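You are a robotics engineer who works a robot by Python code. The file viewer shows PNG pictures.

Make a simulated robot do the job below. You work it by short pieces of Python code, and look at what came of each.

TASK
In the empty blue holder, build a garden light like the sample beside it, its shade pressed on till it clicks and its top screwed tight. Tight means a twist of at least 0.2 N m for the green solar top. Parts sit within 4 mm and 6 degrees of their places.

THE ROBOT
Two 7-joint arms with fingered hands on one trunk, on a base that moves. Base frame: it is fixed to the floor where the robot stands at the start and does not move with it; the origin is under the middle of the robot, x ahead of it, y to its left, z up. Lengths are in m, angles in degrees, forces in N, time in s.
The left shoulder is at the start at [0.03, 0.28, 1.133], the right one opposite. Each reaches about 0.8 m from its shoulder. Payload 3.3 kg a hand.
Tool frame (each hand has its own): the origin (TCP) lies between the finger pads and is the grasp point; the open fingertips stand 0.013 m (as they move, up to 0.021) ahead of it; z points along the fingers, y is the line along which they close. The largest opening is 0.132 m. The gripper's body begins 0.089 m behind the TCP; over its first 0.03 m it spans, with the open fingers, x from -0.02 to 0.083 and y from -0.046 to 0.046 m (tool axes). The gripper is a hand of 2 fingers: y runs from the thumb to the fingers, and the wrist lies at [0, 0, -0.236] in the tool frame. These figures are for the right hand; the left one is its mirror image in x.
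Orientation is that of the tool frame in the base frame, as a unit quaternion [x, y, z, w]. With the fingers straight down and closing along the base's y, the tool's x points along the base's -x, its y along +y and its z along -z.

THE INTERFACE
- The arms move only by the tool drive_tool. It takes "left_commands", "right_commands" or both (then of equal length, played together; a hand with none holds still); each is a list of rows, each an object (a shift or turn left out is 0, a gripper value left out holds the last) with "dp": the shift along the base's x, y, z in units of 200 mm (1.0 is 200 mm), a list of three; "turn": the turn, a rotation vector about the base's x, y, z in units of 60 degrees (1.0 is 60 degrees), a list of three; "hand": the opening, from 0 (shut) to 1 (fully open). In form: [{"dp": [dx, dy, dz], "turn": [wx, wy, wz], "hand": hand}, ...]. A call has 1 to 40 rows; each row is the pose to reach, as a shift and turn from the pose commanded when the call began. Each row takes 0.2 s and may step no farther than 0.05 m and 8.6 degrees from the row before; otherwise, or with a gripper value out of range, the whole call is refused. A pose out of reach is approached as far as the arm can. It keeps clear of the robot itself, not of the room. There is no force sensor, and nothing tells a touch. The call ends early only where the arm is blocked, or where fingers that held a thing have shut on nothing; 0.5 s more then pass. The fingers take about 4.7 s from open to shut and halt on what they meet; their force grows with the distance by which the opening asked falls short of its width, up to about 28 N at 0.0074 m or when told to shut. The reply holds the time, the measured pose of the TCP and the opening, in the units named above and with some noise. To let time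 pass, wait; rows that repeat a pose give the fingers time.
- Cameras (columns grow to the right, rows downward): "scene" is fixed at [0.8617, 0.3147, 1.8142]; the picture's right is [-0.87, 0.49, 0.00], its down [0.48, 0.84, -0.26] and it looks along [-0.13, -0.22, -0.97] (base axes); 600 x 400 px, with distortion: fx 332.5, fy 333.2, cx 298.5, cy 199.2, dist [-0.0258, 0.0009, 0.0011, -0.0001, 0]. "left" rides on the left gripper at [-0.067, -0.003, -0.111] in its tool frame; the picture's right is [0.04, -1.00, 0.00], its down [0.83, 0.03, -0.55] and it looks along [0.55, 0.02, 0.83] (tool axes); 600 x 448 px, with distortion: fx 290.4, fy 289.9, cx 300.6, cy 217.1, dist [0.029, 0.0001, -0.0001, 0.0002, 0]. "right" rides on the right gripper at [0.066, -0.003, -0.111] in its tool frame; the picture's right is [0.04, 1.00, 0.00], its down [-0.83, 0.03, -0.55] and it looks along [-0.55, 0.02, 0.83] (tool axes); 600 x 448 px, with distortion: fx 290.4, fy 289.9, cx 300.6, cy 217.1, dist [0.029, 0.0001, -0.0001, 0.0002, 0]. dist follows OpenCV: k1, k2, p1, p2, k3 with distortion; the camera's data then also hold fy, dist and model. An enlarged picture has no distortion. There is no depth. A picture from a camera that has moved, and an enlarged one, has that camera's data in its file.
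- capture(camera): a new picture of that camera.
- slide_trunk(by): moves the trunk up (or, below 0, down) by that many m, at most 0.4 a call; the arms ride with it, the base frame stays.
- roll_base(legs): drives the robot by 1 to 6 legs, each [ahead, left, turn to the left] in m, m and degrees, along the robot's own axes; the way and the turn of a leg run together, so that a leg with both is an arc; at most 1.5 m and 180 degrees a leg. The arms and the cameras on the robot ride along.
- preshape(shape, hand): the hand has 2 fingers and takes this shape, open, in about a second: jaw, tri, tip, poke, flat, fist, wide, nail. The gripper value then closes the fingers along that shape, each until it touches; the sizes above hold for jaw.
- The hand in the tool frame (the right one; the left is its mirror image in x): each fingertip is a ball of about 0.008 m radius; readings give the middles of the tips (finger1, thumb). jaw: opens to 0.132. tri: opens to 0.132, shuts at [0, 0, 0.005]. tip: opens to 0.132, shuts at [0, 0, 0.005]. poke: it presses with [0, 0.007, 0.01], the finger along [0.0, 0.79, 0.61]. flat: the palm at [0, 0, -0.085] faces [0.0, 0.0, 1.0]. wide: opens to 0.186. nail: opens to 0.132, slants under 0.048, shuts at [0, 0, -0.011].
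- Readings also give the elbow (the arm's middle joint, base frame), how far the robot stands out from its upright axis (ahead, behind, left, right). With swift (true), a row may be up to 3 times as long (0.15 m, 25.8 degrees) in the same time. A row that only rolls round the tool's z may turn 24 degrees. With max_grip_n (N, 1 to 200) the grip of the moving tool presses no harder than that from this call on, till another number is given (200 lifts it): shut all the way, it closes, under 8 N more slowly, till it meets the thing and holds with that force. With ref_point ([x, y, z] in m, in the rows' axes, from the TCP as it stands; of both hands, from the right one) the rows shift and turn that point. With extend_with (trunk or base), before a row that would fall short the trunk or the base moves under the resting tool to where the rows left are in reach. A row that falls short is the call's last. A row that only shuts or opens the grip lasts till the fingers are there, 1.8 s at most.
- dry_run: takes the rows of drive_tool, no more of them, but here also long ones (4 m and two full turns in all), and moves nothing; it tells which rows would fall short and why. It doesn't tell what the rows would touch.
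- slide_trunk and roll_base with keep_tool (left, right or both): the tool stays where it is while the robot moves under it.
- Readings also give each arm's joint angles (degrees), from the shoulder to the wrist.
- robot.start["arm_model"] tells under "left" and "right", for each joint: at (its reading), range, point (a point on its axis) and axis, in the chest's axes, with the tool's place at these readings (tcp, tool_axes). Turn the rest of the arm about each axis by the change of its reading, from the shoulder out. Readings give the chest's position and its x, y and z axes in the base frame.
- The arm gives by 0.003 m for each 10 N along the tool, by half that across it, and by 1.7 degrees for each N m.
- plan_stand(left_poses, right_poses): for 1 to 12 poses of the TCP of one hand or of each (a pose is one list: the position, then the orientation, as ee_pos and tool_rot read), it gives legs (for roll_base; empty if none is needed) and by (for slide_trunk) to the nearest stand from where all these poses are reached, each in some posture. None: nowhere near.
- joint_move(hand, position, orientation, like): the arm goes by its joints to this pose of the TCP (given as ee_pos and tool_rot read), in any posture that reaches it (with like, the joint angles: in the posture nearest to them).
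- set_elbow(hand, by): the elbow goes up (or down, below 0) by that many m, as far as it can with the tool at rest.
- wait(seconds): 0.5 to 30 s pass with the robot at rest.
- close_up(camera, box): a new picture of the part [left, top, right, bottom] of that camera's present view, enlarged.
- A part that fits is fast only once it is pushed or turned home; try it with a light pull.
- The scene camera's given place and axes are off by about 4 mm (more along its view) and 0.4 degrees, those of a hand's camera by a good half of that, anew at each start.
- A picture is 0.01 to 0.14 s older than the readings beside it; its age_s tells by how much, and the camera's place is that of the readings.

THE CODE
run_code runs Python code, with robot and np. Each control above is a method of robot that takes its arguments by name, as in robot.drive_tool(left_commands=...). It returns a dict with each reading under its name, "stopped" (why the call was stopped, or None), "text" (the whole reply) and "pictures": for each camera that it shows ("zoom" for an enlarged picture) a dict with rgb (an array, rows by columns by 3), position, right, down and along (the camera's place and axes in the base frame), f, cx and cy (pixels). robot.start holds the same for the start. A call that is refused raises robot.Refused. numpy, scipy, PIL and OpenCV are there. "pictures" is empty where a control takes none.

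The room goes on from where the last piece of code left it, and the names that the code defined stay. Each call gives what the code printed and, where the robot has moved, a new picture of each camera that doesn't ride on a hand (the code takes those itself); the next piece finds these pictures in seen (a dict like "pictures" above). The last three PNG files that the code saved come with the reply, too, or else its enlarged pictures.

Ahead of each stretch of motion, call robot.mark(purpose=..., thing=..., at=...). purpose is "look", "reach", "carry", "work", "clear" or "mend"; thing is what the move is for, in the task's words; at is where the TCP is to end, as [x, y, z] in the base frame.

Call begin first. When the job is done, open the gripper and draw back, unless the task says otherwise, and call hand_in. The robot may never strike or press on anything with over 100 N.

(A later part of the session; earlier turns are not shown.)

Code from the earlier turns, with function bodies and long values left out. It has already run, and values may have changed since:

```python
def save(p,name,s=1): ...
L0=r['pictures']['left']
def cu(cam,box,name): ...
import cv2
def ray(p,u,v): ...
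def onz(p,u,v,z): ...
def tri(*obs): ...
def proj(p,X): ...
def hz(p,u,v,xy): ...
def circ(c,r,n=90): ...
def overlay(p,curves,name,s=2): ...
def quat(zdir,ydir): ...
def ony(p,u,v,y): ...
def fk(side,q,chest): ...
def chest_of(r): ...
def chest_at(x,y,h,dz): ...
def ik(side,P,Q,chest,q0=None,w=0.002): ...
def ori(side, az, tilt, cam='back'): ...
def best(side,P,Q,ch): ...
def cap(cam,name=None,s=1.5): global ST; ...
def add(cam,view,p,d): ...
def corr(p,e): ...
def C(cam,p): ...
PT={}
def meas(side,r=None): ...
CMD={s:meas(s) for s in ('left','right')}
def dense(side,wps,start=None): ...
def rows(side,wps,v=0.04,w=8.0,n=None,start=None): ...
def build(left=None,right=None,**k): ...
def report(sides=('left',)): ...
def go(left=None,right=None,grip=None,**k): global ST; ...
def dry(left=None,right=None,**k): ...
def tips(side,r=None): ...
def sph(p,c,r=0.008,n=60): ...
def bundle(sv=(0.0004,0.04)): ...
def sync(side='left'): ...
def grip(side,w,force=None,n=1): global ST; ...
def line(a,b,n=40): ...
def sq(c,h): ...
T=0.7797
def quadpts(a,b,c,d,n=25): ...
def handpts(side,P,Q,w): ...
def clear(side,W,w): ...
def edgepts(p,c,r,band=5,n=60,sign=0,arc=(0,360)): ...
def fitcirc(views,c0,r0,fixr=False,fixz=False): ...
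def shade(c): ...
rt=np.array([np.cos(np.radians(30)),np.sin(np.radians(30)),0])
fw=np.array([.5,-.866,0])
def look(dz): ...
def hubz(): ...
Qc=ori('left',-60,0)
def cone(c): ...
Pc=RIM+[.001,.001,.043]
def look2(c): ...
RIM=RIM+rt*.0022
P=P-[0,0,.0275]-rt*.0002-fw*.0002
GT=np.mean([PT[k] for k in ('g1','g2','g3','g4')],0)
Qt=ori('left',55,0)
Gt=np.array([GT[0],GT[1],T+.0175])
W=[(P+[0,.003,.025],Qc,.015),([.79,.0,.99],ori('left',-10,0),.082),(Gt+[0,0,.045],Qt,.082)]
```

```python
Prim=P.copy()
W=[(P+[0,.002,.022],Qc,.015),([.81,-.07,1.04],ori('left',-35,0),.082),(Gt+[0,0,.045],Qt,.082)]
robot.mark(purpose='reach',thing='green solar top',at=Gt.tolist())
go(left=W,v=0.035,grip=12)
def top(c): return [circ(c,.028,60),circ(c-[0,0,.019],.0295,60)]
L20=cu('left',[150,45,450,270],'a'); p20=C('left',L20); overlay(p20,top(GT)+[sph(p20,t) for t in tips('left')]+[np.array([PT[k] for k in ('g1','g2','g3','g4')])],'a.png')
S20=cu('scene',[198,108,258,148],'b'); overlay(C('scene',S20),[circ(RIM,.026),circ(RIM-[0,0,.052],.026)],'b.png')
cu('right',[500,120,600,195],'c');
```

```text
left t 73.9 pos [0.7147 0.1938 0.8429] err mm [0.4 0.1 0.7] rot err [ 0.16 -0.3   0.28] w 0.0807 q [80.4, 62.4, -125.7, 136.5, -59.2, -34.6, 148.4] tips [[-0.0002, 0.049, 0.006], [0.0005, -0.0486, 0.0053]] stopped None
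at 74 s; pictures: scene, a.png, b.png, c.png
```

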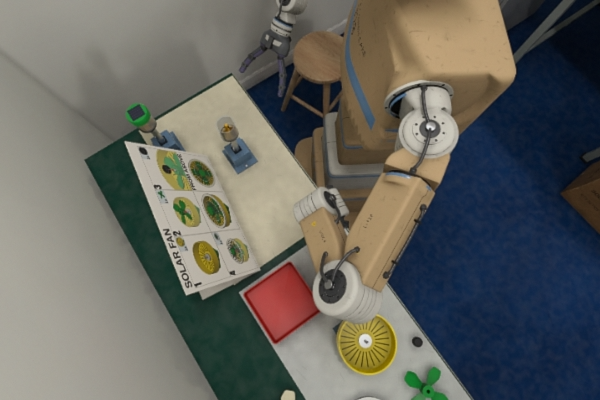

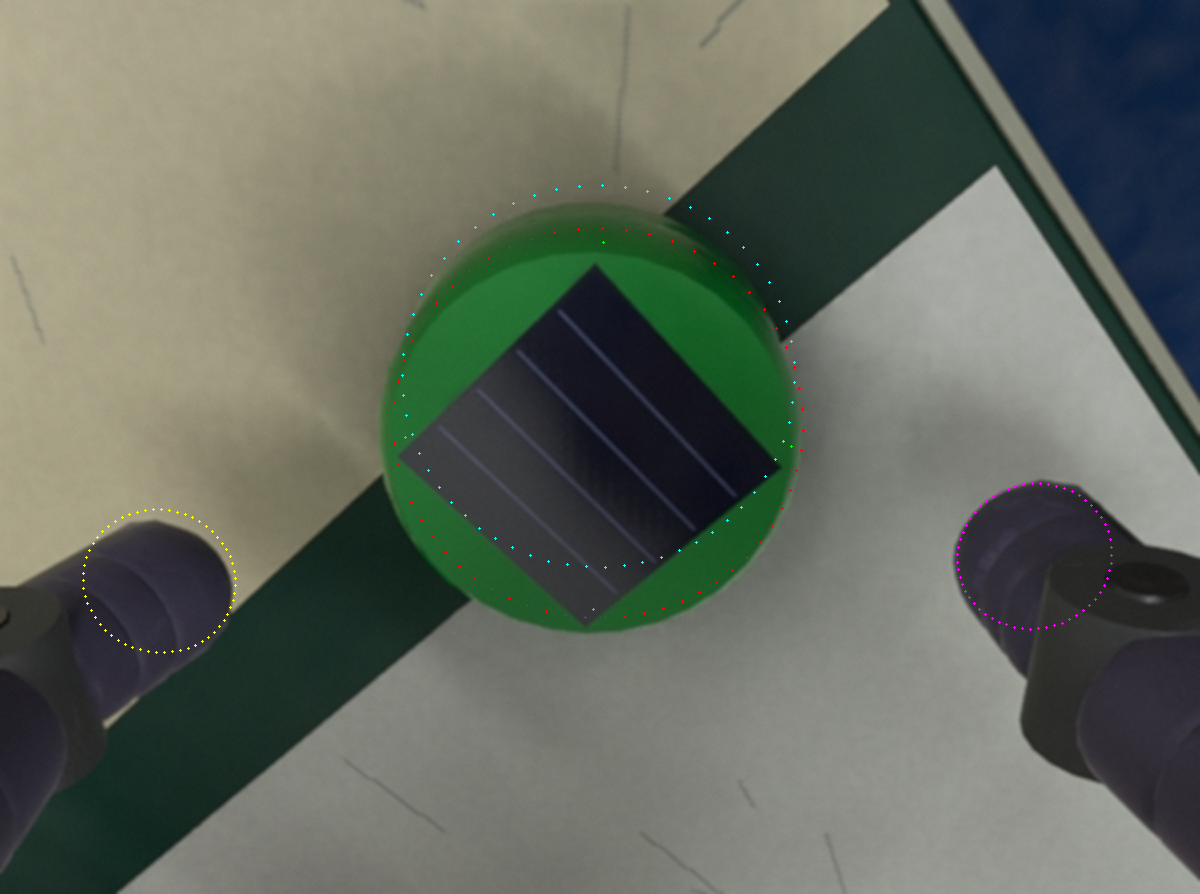

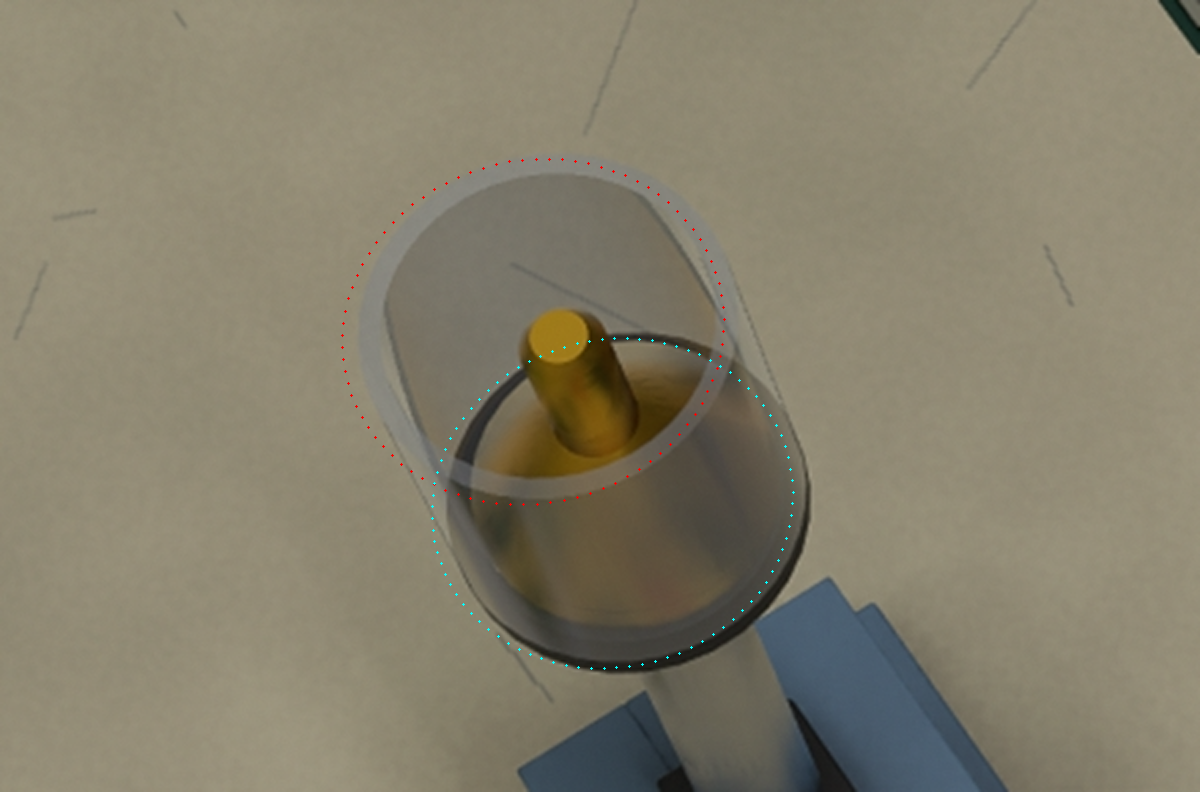

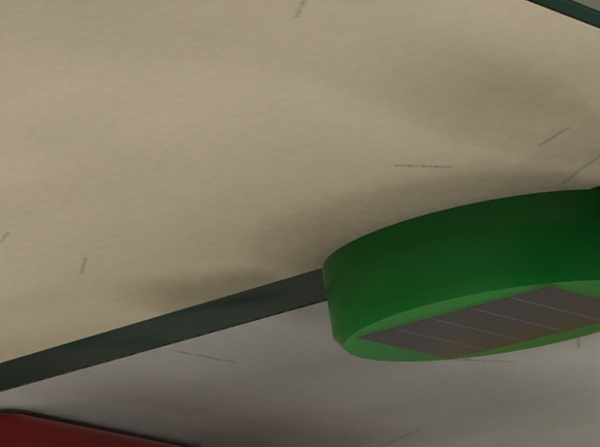

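```python
k=np.array([(596,263),(781,467),(585,626),(398,456)])/2-.25
X=np.array([onz(p20,*uv,.8007) for uv in k]); print(X.mean(0),np.linalg.norm(X-np.roll(X,1,0),axis=1),[np.linalg.norm(PT[a]-PT[b]) for a,b in (('g1','g2'),('g2','g3'),('g3','g4'),('g4','g1'))])
GT2=X.mean(0); Gt=np.array([GT2[0]-.0004,GT2[1]-.0003,T+.0165])
go(left=[(Gt,Qt,.072)],v=0.015)
L21=cu('left',[150,75,450,300],'a'); p21=C('left',L21); overlay(p21,top(GT2)+[sph(p21,t) for t in tips('left')]+[line(*tips('left'))],'a.png'); print(tips('left'),np.mean(tips('left'),0)-GT2)
cu('right',[500,120,600,195],'c');
```

```text
[0.7171 0.1955 0.8007] [0.0379 0.0378 0.0378 0.0377] [np.float64(0.037431834209907686), np.float64(0.0375047120181857), np.float64(0.03770194257697512), np.float64(0.0374173520962381)]
left t 75.4 pos [0.7158 0.1968 0.7992] err mm [-0.9  1.6  3. ] rot err [ 0.05 -0.1   0.03] w 0.0714 q [71.5, 61.0, -125.5, 127.1, -48.9, -36.9, 137.3] tips [[0.0003, 0.0431, 0.0052], [0.0001, -0.0443, 0.0048]] stopped None
[array([0.7513, 0.1723, 0.794 ]), array([0.6796, 0.2223, 0.7944])] [-0.0016  0.0018 -0.0065]
at 75 s; pictures: scene, a.png, c.png
```

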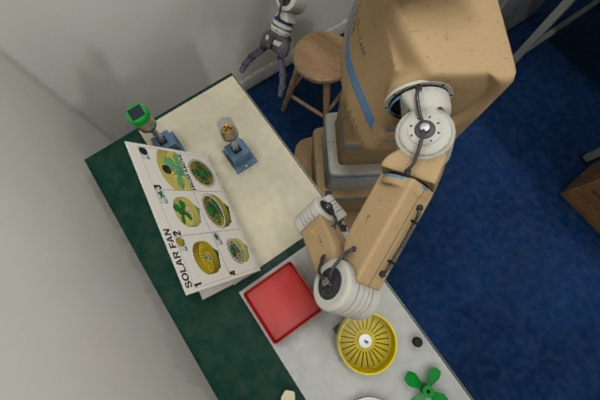

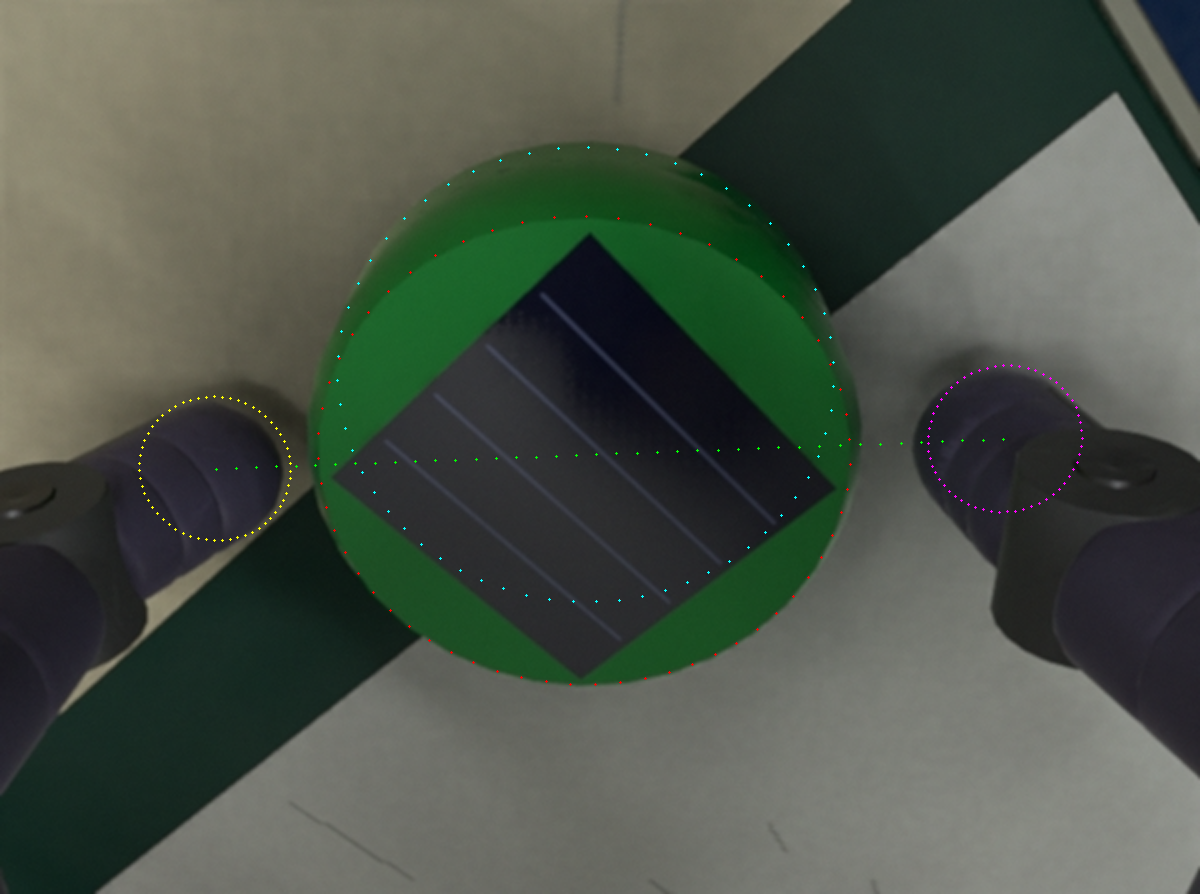

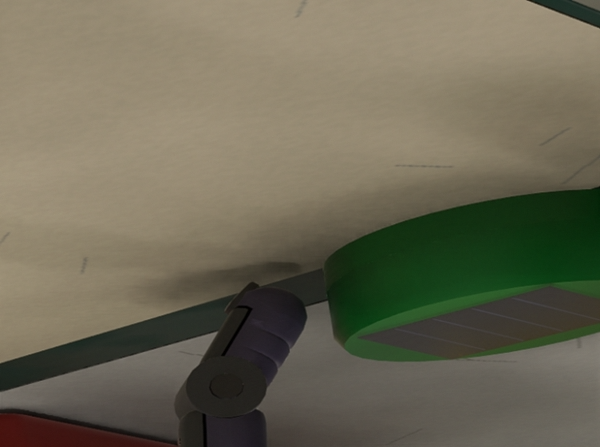

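```python
d=np.array([.0009,-.0012,-.002])
ST=robot.drive_tool(left_commands=[{'dp':(d/.2).tolist(),'hand':0.067/.132},{'dp':(d/.2).tolist(),'hand':0}],max_grip_n=12)
CMD['left']=(Gt+d,Qt); report()
cu('left',[150,75,450,300],'a')
robot.mark(purpose='carry',thing='green solar top',at=[float(RIM[0]),float(RIM[1]),1.022])
go(left=[(Gt+d+[0.003,-.003,.025],Qt)],v=0.011)
L22=cu('left',[150,75,450,300],'b'); cu('right',[480,130,600,220],'c');
```

```text
left t 77.3 pos [0.7171 0.1952 0.7953] err mm [-0.5  1.2  1.1] rot err [ 0.05 -0.1   0.03] w 0.0537 q [71.1, 60.2, -125.3, 126.2, -48.6, -36.7, 137.4] tips [[-0.0004, 0.0346, 0.0047], [0.0002, -0.0363, 0.0044]] stopped None
left t 78.4 pos [0.7201 0.1903 0.8217] err mm [-0.5 -0.7  2.5] rot err [ 0.   -0.26  0.03] w 0.0537 q [75.5, 61.4, -124.1, 131.0, -55.1, -35.1, 142.9] tips [[-0.0004, 0.0346, 0.0047], [0.0002, -0.0363, 0.0044]] stopped None
at 78 s; pictures: scene, a.png, b.png, c.png
```

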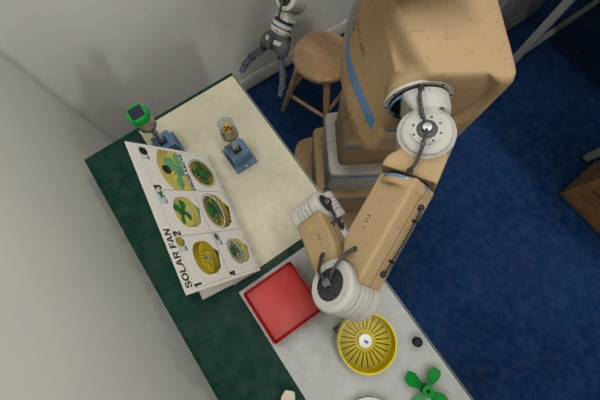

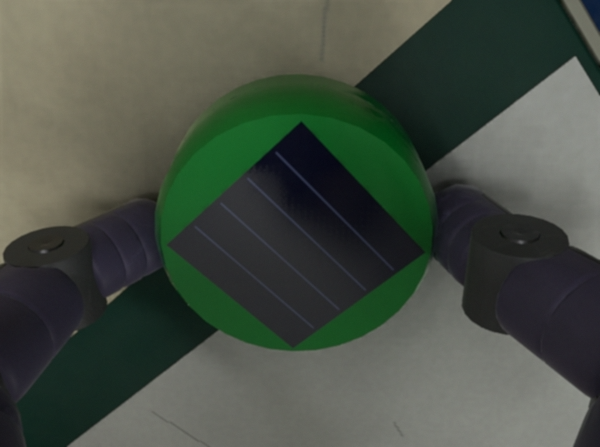

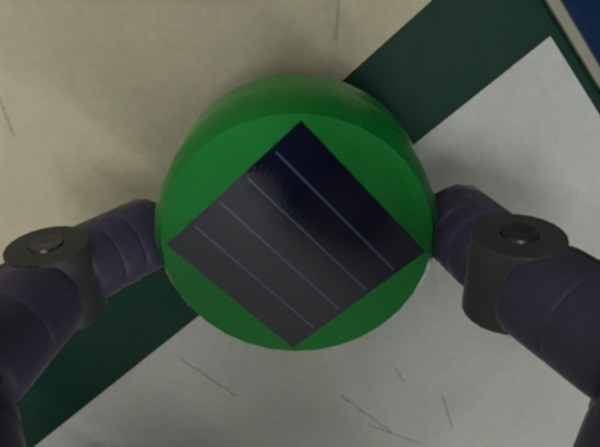

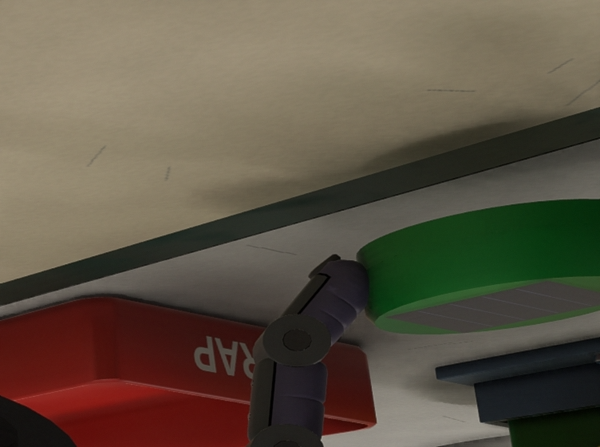

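```python
Pt=np.array([Prim[0]+.0003,Prim[1]-.0003,1.032])
W=[([.77,.07,.94],Qt),([.815,-.08,1.042],Qt),(Pt,Qt)]
clear('left',W,.06); txt=robot.dry_run(**build(left=W)[1])['text']; print(txt)
if 'every row' in txt:
    go(left=W,v=0.03)
def look3(dz):
    pr=C('right',cu('right',[260,285,400,390],'b')); pl=C('left',cu('left',[150,45,450,270],'a')); ps=C('scene',cu('scene',[195,102,255,142],'c'))
    for p,n,c in ((pr,'b',RIM-[0,0,.0015]),(pl,'a',RIM),(ps,'c',RIMS)):
        overlay(p,[circ(c,.026,60),circ(c-[0,0,.052],.026,60),circ(c+[0,0,dz],.0295,60),circ(c+[0,0,dz+.0205],.028,60)],n+'.png')
    return pr,pl,ps
ps=C('scene',S20); x,_=fitcirc([(ps,np.array([(359,330),(737,320),(555,154),(535,499)])/2)],RIM-[0,0,.001],.026,fixz=True); print(x); RIMS=x[:3]
pr,pl,ps=look3(.010)
```

```text
{'sign': 0.16, 'tray': 0.1, 'post': 0.07, 'holder': 0.176, 'cone': 0.077, 'fan': 0.193, 'table': 0.026}
every row is in reach
left fingertips at the last pose, as now bent (base frame): [[0.854, -0.172, 1.028], [0.797, -0.132, 1.028]]
left t 83.0 pos [ 0.827  -0.1522  1.0338] err mm [-0.3  0.   1.8] rot err [ 0.11 -0.2   0.03] w 0.0535 q [111.7, -1.6, -114.6, 73.1, -72.0, 27.1, 156.8] tips [[-0.0004, 0.0346, 0.0047], [0.0002, -0.0363, 0.0044]] stopped None
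[ 0.8234 -0.1535  1.0075  0.0259]
at 83 s; pictures: scene, b.png, a.png, c.png
```

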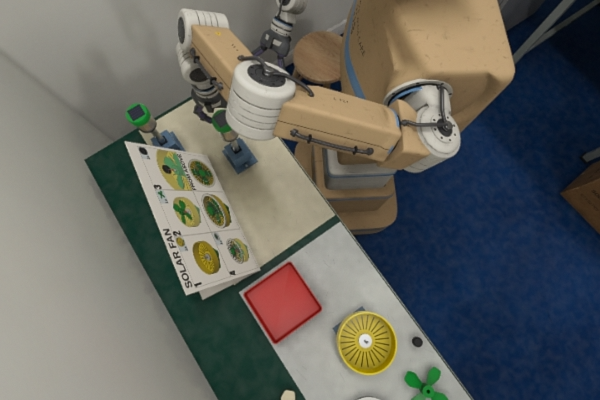

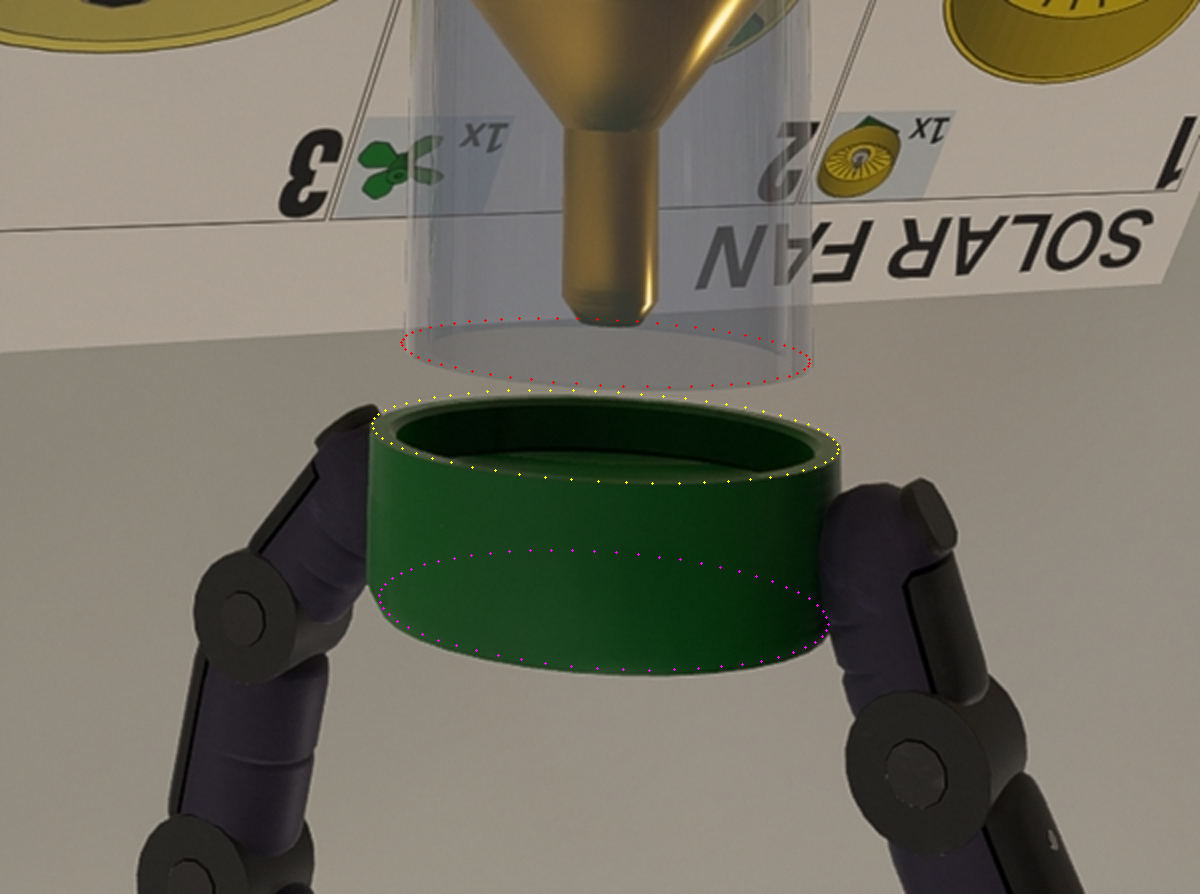

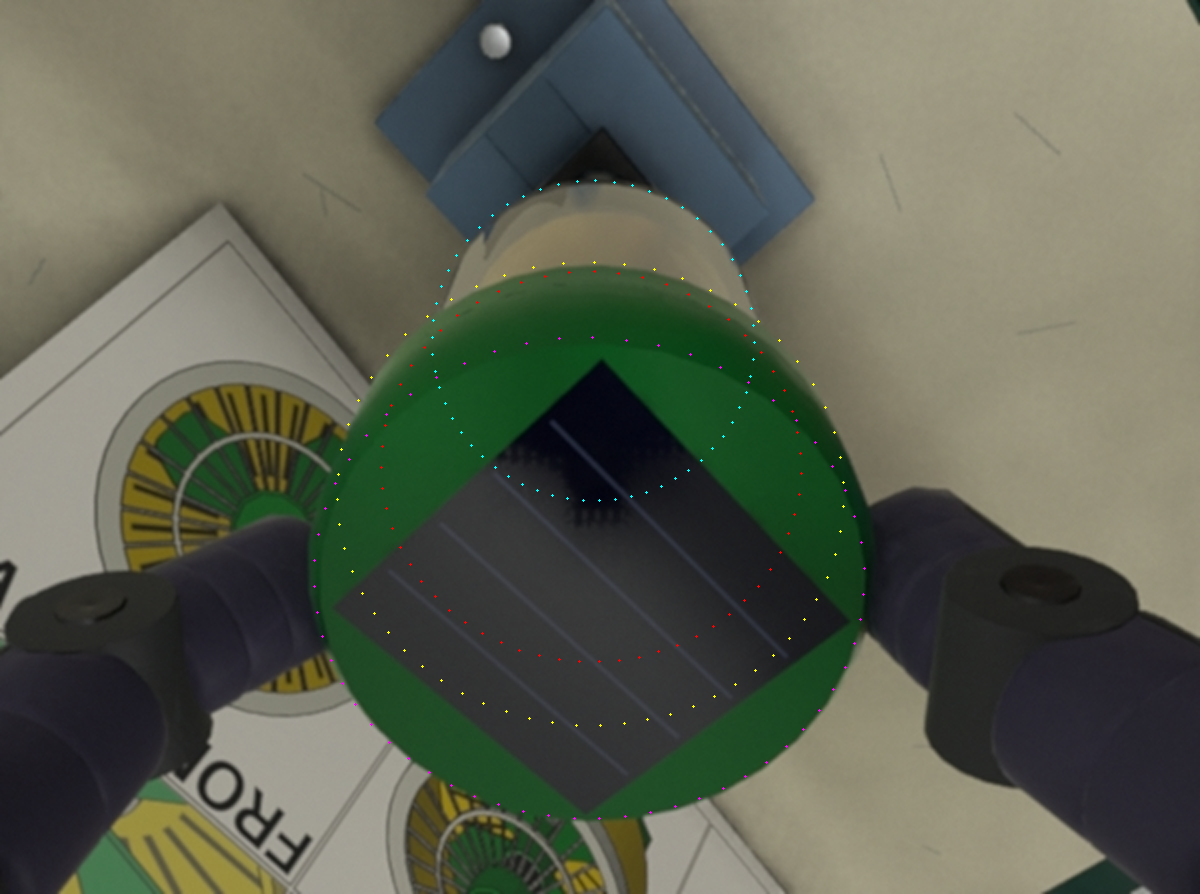

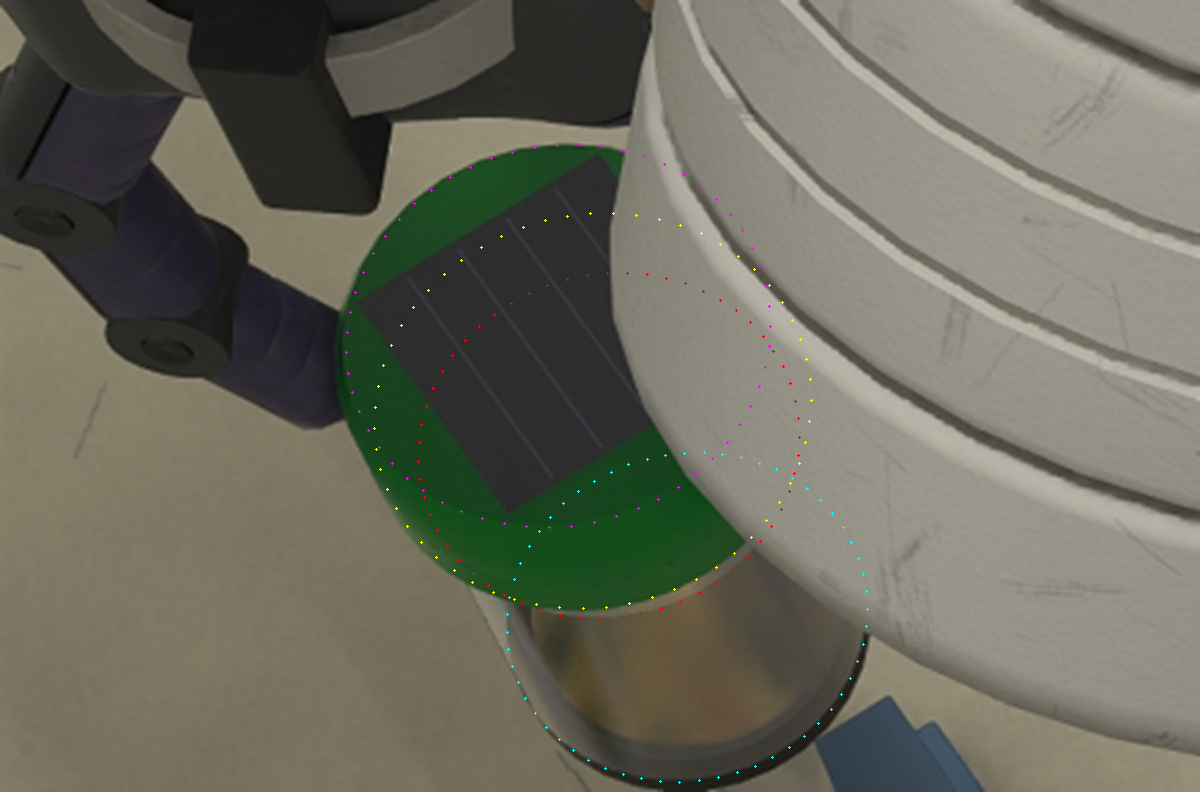

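```python
def capz(name='b'):
    p=C('right',cu('right',[260,285,400,390],name)); p.update({k:pr0[k] for k in ('position','right','down','along')})
    im=np.asarray(p['rgb']).astype(np.float32); g=(im[...,1]-(im[...,0]+im[...,2])/2)/(im.sum(2)+10)
    v=p['position'][:2]-RIM[:2]; a0=np.arctan2(v[1],v[0]); out=[]
    for da in (-50,-25,0,25,50):
        a=a0+np.radians(da); zs_=np.arange(.99,1.05,.00005); X=np.stack([np.full_like(zs_,RIM[0]+.0285*np.cos(a)),np.full_like(zs_,RIM[1]+.0285*np.sin(a)),zs_],1)
        uv=proj(p,X).astype(np.float32); w=cv2.remap(g,uv[:,0][None],uv[:,1][None],cv2.INTER_LINEAR)[0]; i=np.where(w>.1)[0]
        out.append(round(float(zs_[i[-1]]),4) if len(i) else None)
    return out
pr0=pr; print('cap top',capz())
P=Pt+[-.0003,.0003,-.0145]
go(left=[(P,Qt)],v=0.004)
print('cap top',capz()); pr,pl,ps=look3(-.004)
```

```text
cap top [1.0378, 1.0378, 1.0378, 1.038, 1.038]
left t 84.7 pos [ 0.8265 -0.1534  1.0184] err mm [-0.5 -1.5  0.9] rot err [ 0.11 -0.2   0.03] w 0.0535 q [109.8, -1.7, -115.0, 72.8, -71.1, 25.6, 156.8] tips [[-0.0004, 0.0346, 0.0047], [0.0002, -0.0363, 0.0044]] stopped None
cap top [1.024, 1.0242, 1.0242, 1.0243, 1.0244]
at 85 s; pictures: scene, b.png, a.png, c.png
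```

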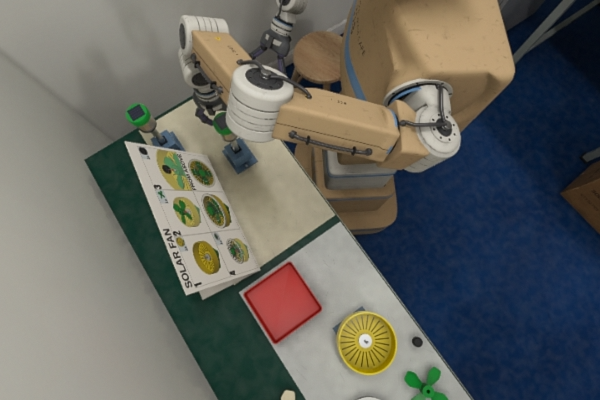

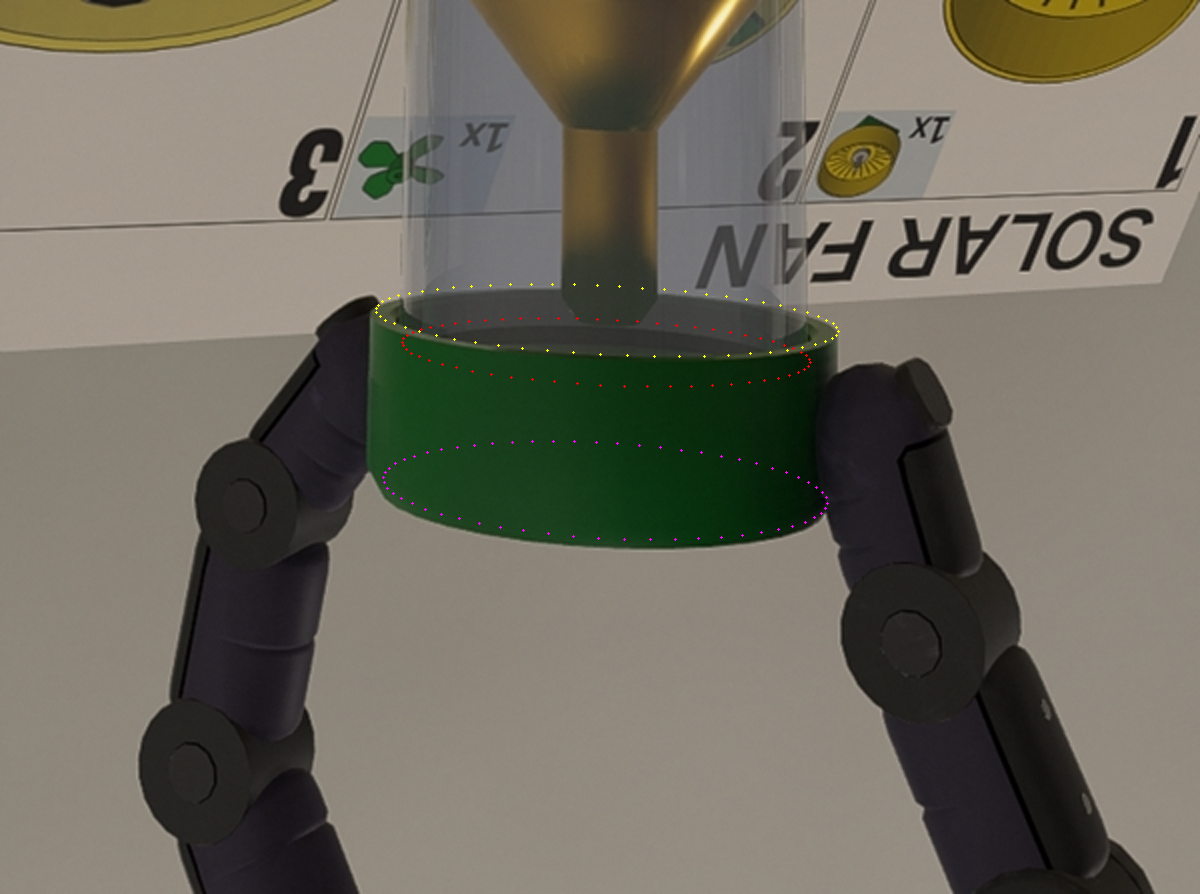

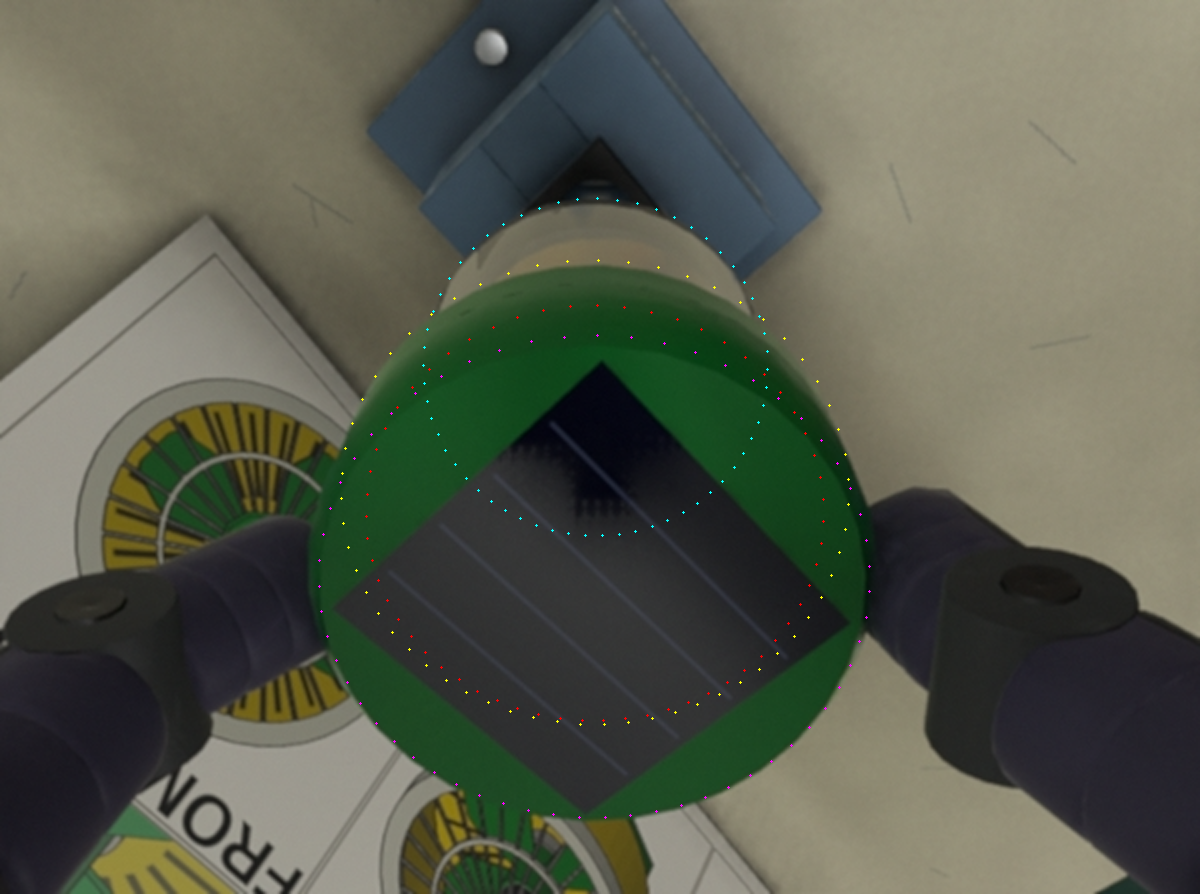

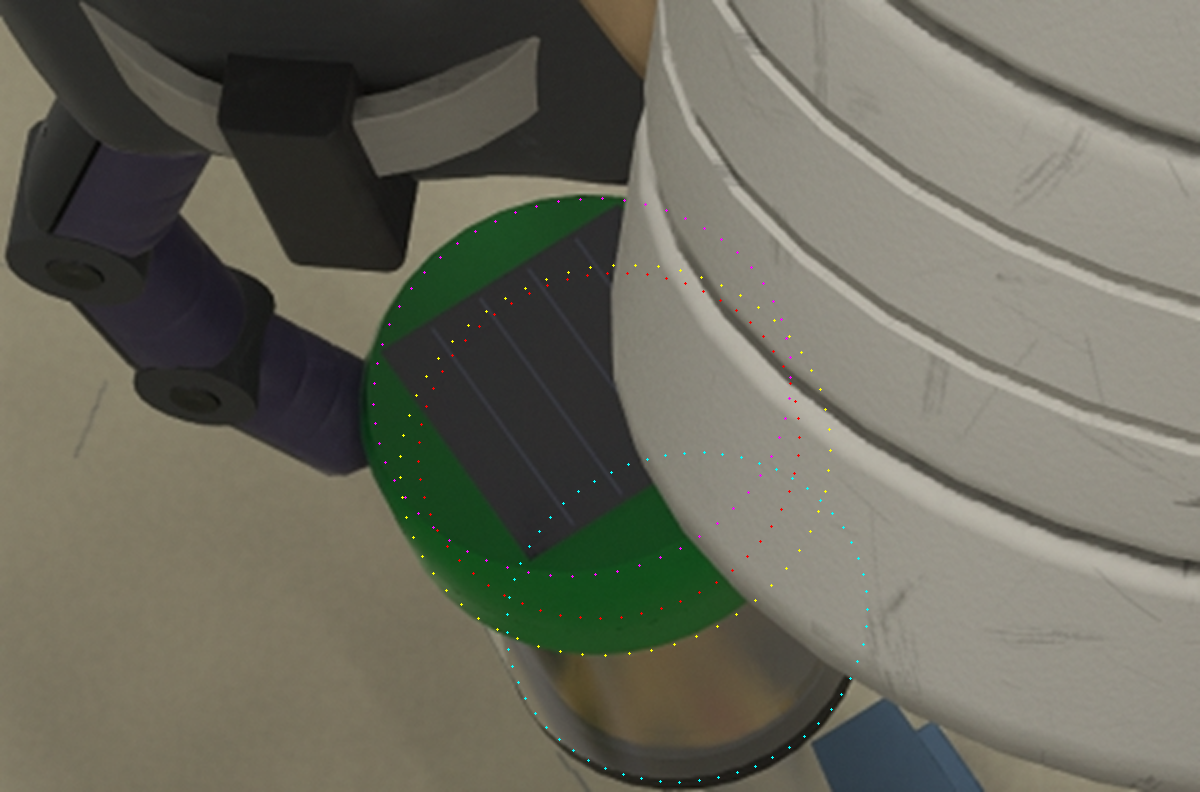

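```python
P0_,Q0_=meas('left',robot.start)
TOOLCAM={'position':Q0_.inv().apply(L0['position']-P0_),**{k:Q0_.inv().apply(L0[k]) for k in ('right','down','along')}}; print(TOOLCAM)
def panel(name='a'):
    p=dict(cu('left',[150,75,450,300],name)); p.update(TOOLCAM); p=C('left',p)
    im=np.asarray(p['rgb']).astype(np.float32); g=(im[...,1]-(im[...,0]+im[...,2])/2)/(im.sum(2)+10)
    m=(cv2.GaussianBlur(g,(0,0),.8)<.13).astype(np.uint8); m=cv2.morphologyEx(m,cv2.MORPH_OPEN,np.ones((7,7),np.uint8))
    n,lab=cv2.connectedComponents(m); mm=(lab==lab[235,297]).astype(np.uint8)
    c=max(cv2.findContours(mm,cv2.RETR_EXTERNAL,cv2.CHAIN_APPROX_NONE)[0],key=len)[:,0]
    X=np.array([onz(p,*uv,-.0055) for uv in c])[:,:2]*1000
    (cx,cy),(w,h),a=cv2.minAreaRect(X.astype(np.float32)); return np.round([cx,cy,w,h,a%90],2)
pn=panel(); print(pn)
off=np.array([pn[0],pn[1],0])/1000
AX=P+Qt.apply(off); AZ=55.
def twist(deg,dz,step=15):
    global ST,AZ,AX
    n=int(np.ceil(abs(deg)/step)); P0,Q0=CMD['left']; rws=[]
    for i in range(1,n+1):
        f=i/n; Q=ori('left',AZ+deg*f,0); Pn=AX+[0,0,dz*min(1,f*1.5)]-Q.apply(off)
        rws.append({'dp':((Pn-P0)/.2).tolist(),'turn':[0,0,deg*f/60]})
    ST=robot.drive_tool(left_commands=rws); AZ+=deg; AX=AX+[0,0,dz]; CMD['left']=(Pn,Q)
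    if ST['stopped']: print(ST['text'])
    report()
robot.mark(purpose='work',thing='green solar top',at=(P-[0,0,.004]).tolist())
if np.linalg.norm(off)<.003:
    twist(-150,-.0025)
    print('cap top',capz(),'panel',panel())
```

```text
{'position': array([-0.0674, -0.0018, -0.1102]), 'right': array([ 0.0412, -0.9992,  0.0016]), 'down': array([ 0.8331,  0.0335, -0.5521]), 'along': array([0.5516, 0.024 , 0.8337])}
[-1.91  1.23 37.86 38.01 49.13]
left t 87.3 pos [ 0.8266 -0.1546  1.0169] err mm [-1.4  1.6  1.9] rot err [-0.17 -0.15 -0.11] w 0.0535 q [116.3, -4.9, -128.2, 76.5, -55.4, 33.7, 15.4] tips [[-0.0004, 0.0346, 0.0047], [0.0002, -0.0363, 0.0044]] stopped None
cap top [1.0037, 1.0229, 1.023, 1.0232, 1.0237] panel [-1.7   1.03 38.46 37.94 48.95]
at 87 s; pictures: scene, b.png, a.png
```

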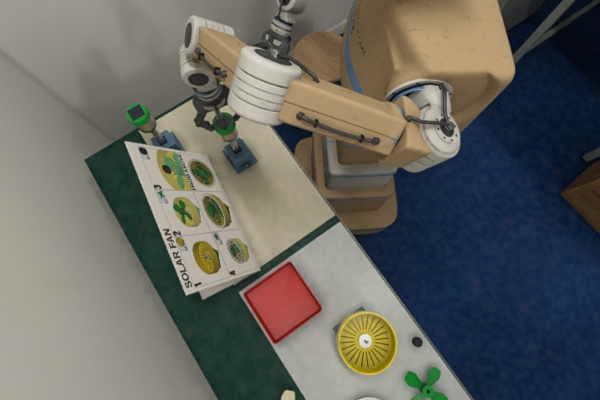

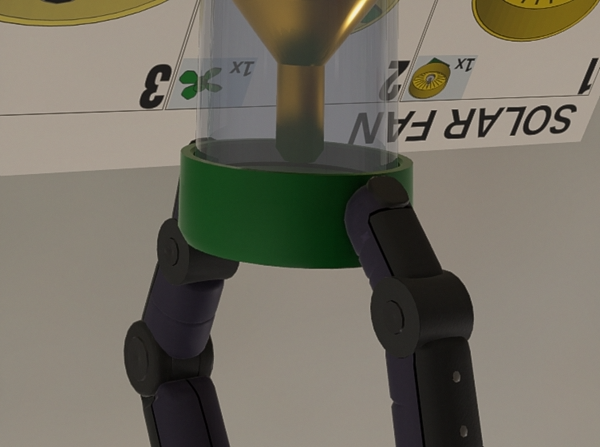

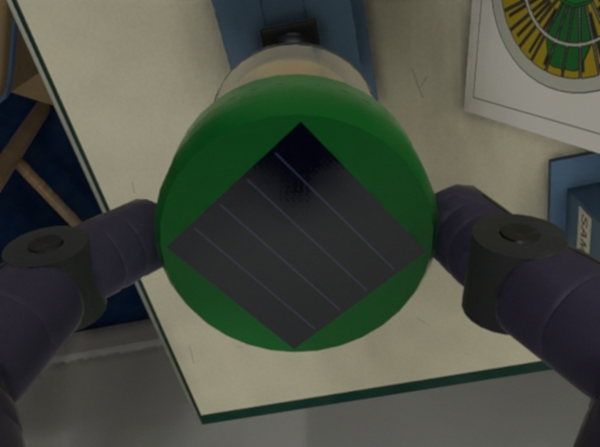

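```python
TOOLCAM['position']=np.array([-.0668,-.003,-.111]); print(panel())
off=np.array([-.0008,-.0002,0]); AX[:2]=(P+Qt.apply(off))[:2]
twist(-170,-.0016)
print('cap top',capz(),'panel',panel())
```

```text
[-0.68 -0.13 38.71 38.22 48.9 ]
Traceback (most recent call last):
  File "code63", line 4, in <module>
    twist(-170,-.0016)
    ~~~~~^^^^^^^^^^^^^
  File "code62", line 21, in twist
    ST=robot.drive_tool(left_commands=rws); AZ+=deg; AX=AX+[0,0,dz]; CMD['left']=(Pn,Q)
Refused: row 1 steps farther than a row can; nothing moved
at 87 s; pictures: scene, a.png
```

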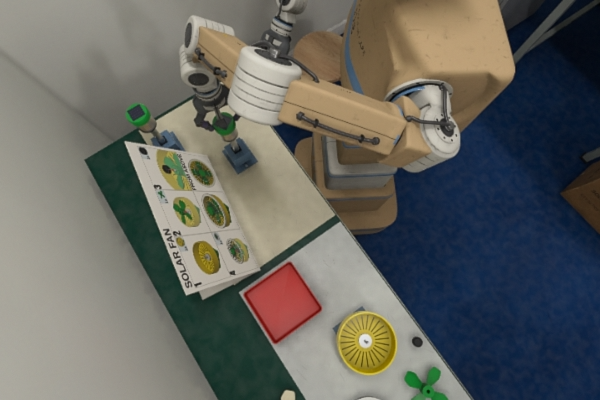

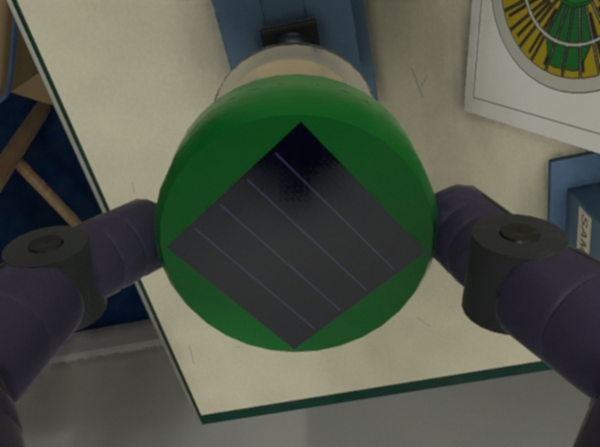

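```python
def twist(deg,dz,step=15,hand=None,force=None):
    global ST,AZ,AX
    n=int(np.ceil(abs(deg)/step)); P0,Q0=CMD['left']; rws=[]; e0=P0-(AX-ori('left',AZ,0).apply(off))
    for i in range(1,n+1):
        f=i/n; Q=ori('left',AZ+deg*f,0); Pn=AX+[0,0,dz*f]-Q.apply(off)+e0*max(0,1-i/min(n,7))
        rws.append({'dp':((Pn-P0)/.2).tolist(),'turn':[0,0,deg*f/60]})
        if hand is not None: rws[-1]['hand']=hand/.132
    ST=robot.drive_tool(left_commands=rws,**({'max_grip_n':force} if force else {})); AZ+=deg; AX=AX+[0,0,dz]; CMD['left']=(Pn,Q)
    if ST['stopped']: print(ST['text'])
    report()
twist(-170,-.0016)
print('cap top',capz(),'panel',panel())
```

```text
left t 90.3 pos [ 0.8256 -0.1513  1.0165] err mm [-0.9  0.4  3.1] rot err [ 0.08  0.08 -0.22] w 0.0537 q [118.6, -5.4, -132.3, 79.3, -49.6, 35.1, -151.0] tips [[-0.0004, 0.0346, 0.0047], [0.0002, -0.0363, 0.0044]] stopped None
cap top [1.0032, 1.0053, 1.0216, 1.0218, 1.022] panel [-0.61  0.03 38.08 38.18 48.99]
at 90 s; pictures: scene, b.png, a.png
```

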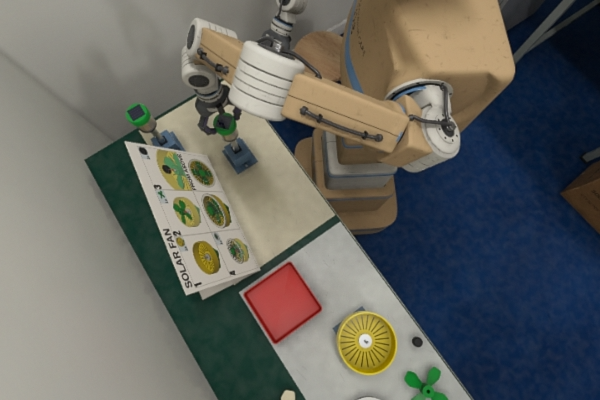

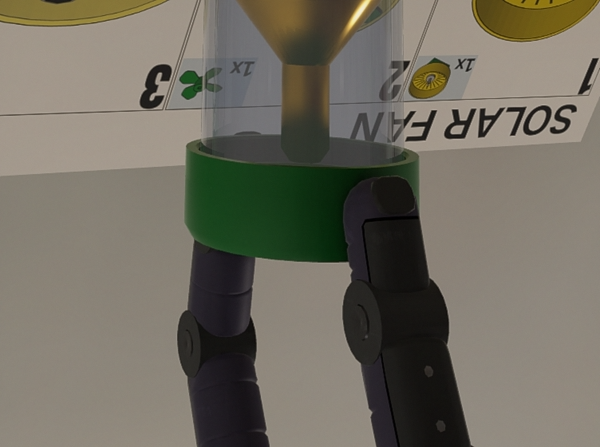

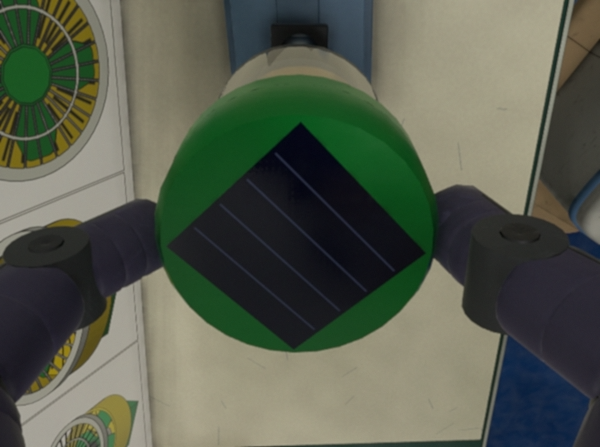

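```python
grip('left',0.069)
twist(220,+.0028,step=20)
grip('left',0,10)
print('cap top',capz(),'panel',panel('c'))
twist(-60,-.0012,step=10)
print('cap top',capz(),'panel',panel())
```

```text
left t 91.2 pos [ 0.8262 -0.152   1.014 ] err mm [-0.3 -0.3  0.6] rot err [-0.07 -0.25 -0.06] w 0.0687 q [118.5, -5.4, -132.3, 79.6, -49.6, 34.6, -150.6] tips [[-0.0003, 0.0421, 0.0053], [0.0003, -0.0426, 0.0055]] stopped None
left t 93.9 pos [ 0.8263 -0.1534  1.0162] err mm [-0.5 -0.2  0. ] rot err [0.15 0.06 0.08] w 0.0687 q [109.5, -2.1, -115.1, 72.0, -71.1, 25.8, 56.6] tips [[-0.0003, 0.0421, 0.0053], [0.0003, -0.0426, 0.0055]] stopped None
left t 95.2 pos [ 0.8265 -0.155   1.017 ] err mm [-0.3 -1.8  0.8] rot err [ 0.15  0.06 -0.03] w 0.054 q [109.6, -2.1, -115.0, 72.2, -71.2, 25.7, 56.5] tips [[-0.0005, 0.0347, 0.0055], [-0.0003, -0.0357, 0.0048]] stopped None
cap top [1.0215, 1.022, 1.0218, 1.0036, 1.0215] panel [-0.62  0.22 37.94 37.81 88.73]
left t 96.8 pos [ 0.8255 -0.1534  1.0161] err mm [-0.5 -0.2  1.1] rot err [-0.23  0.11  0.46] w 0.0531 q [115.2, -3.6, -125.8, 77.2, -58.0, 31.9, 4.9] tips [[-0.0005, 0.0347, 0.0055], [-0.0003, -0.0357, 0.0048]] stopped None
cap top [1.0048, 1.0215, 1.0215, 1.0216, 1.0219] panel [ 1.96  0.47 38.25 38.   74.39]
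at 97 s; pictures: scene, c.png, b.png, a.png
```

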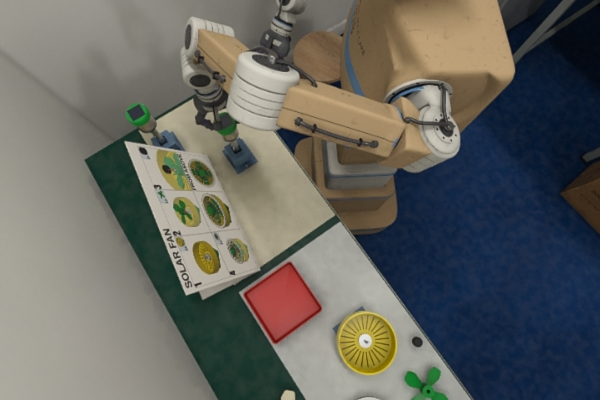

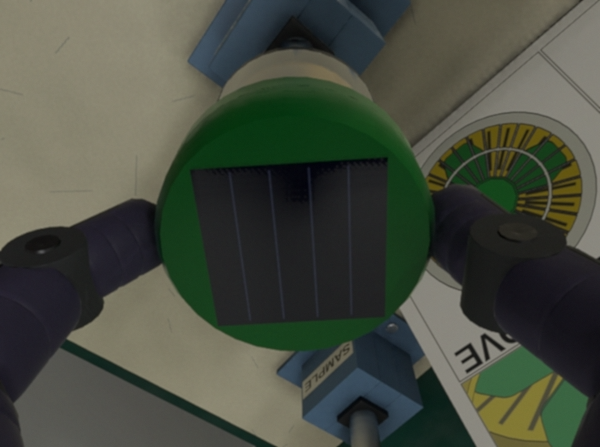

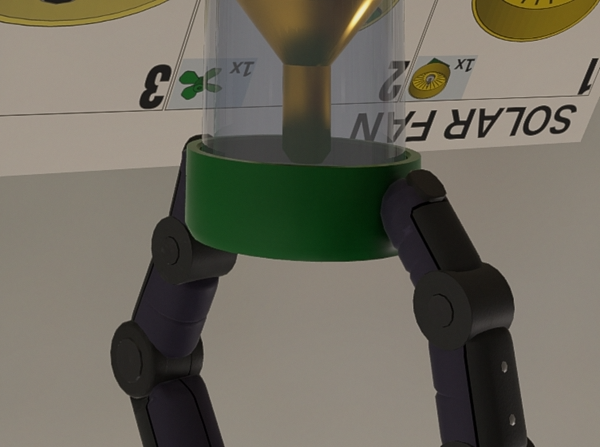

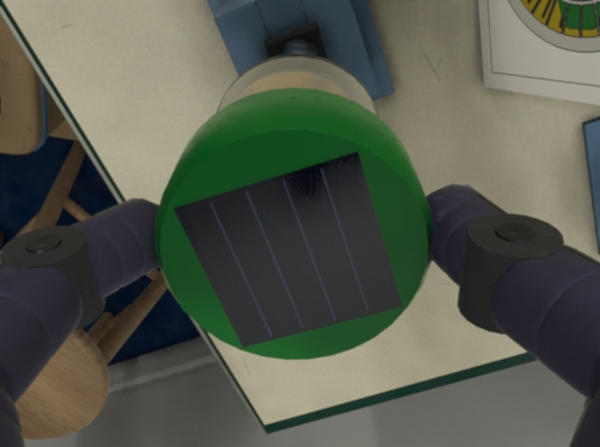

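```python
La=cap('left','c'); STa=ST; pa_=panel('d')
robot.mark(purpose='clear',thing='green solar top',at=(CMD['left'][0]+[0,0,.06]).tolist())
grip('left',0.076)
Lb_=cap('left','d'); print('cap top',capz(),'panel',pa_,panel())
ga=cv2.cvtColor(np.asarray(La['rgb']).astype(np.uint8),cv2.COLOR_RGB2GRAY); gb=cv2.cvtColor(np.asarray(Lb_['rgb']).astype(np.uint8),cv2.COLOR_RGB2GRAY)
print('reading spring-back',np.degrees((meas('left')[1]*meas('left',STa)[1].inv()).as_rotvec()))
save(La,'c.png',1.5); save(Lb_,'d.png',1.5)
```

```text
left t 97.7 pos [ 0.8246 -0.154   1.0169] err mm [-1.4 -0.8  1.9] rot err [-0.21  0.27  0.14] w 0.0769 q [115.2, -3.6, -125.8, 77.2, -57.9, 32.0, 4.6] tips [[-0.0003, 0.0457, 0.0048], [-0.0002, -0.0472, 0.0045]] stopped None
cap top [1.0136, 1.0213, 1.0213, 1.0214, 1.0216] panel [ 2.    0.48 38.18 38.05 74.22] [ 1.18 -0.56 38.25 38.18 71.93]
reading spring-back [ 0.0203  0.16   -0.3217]
at 98 s; pictures: scene, a.png, c.png, d.png
```

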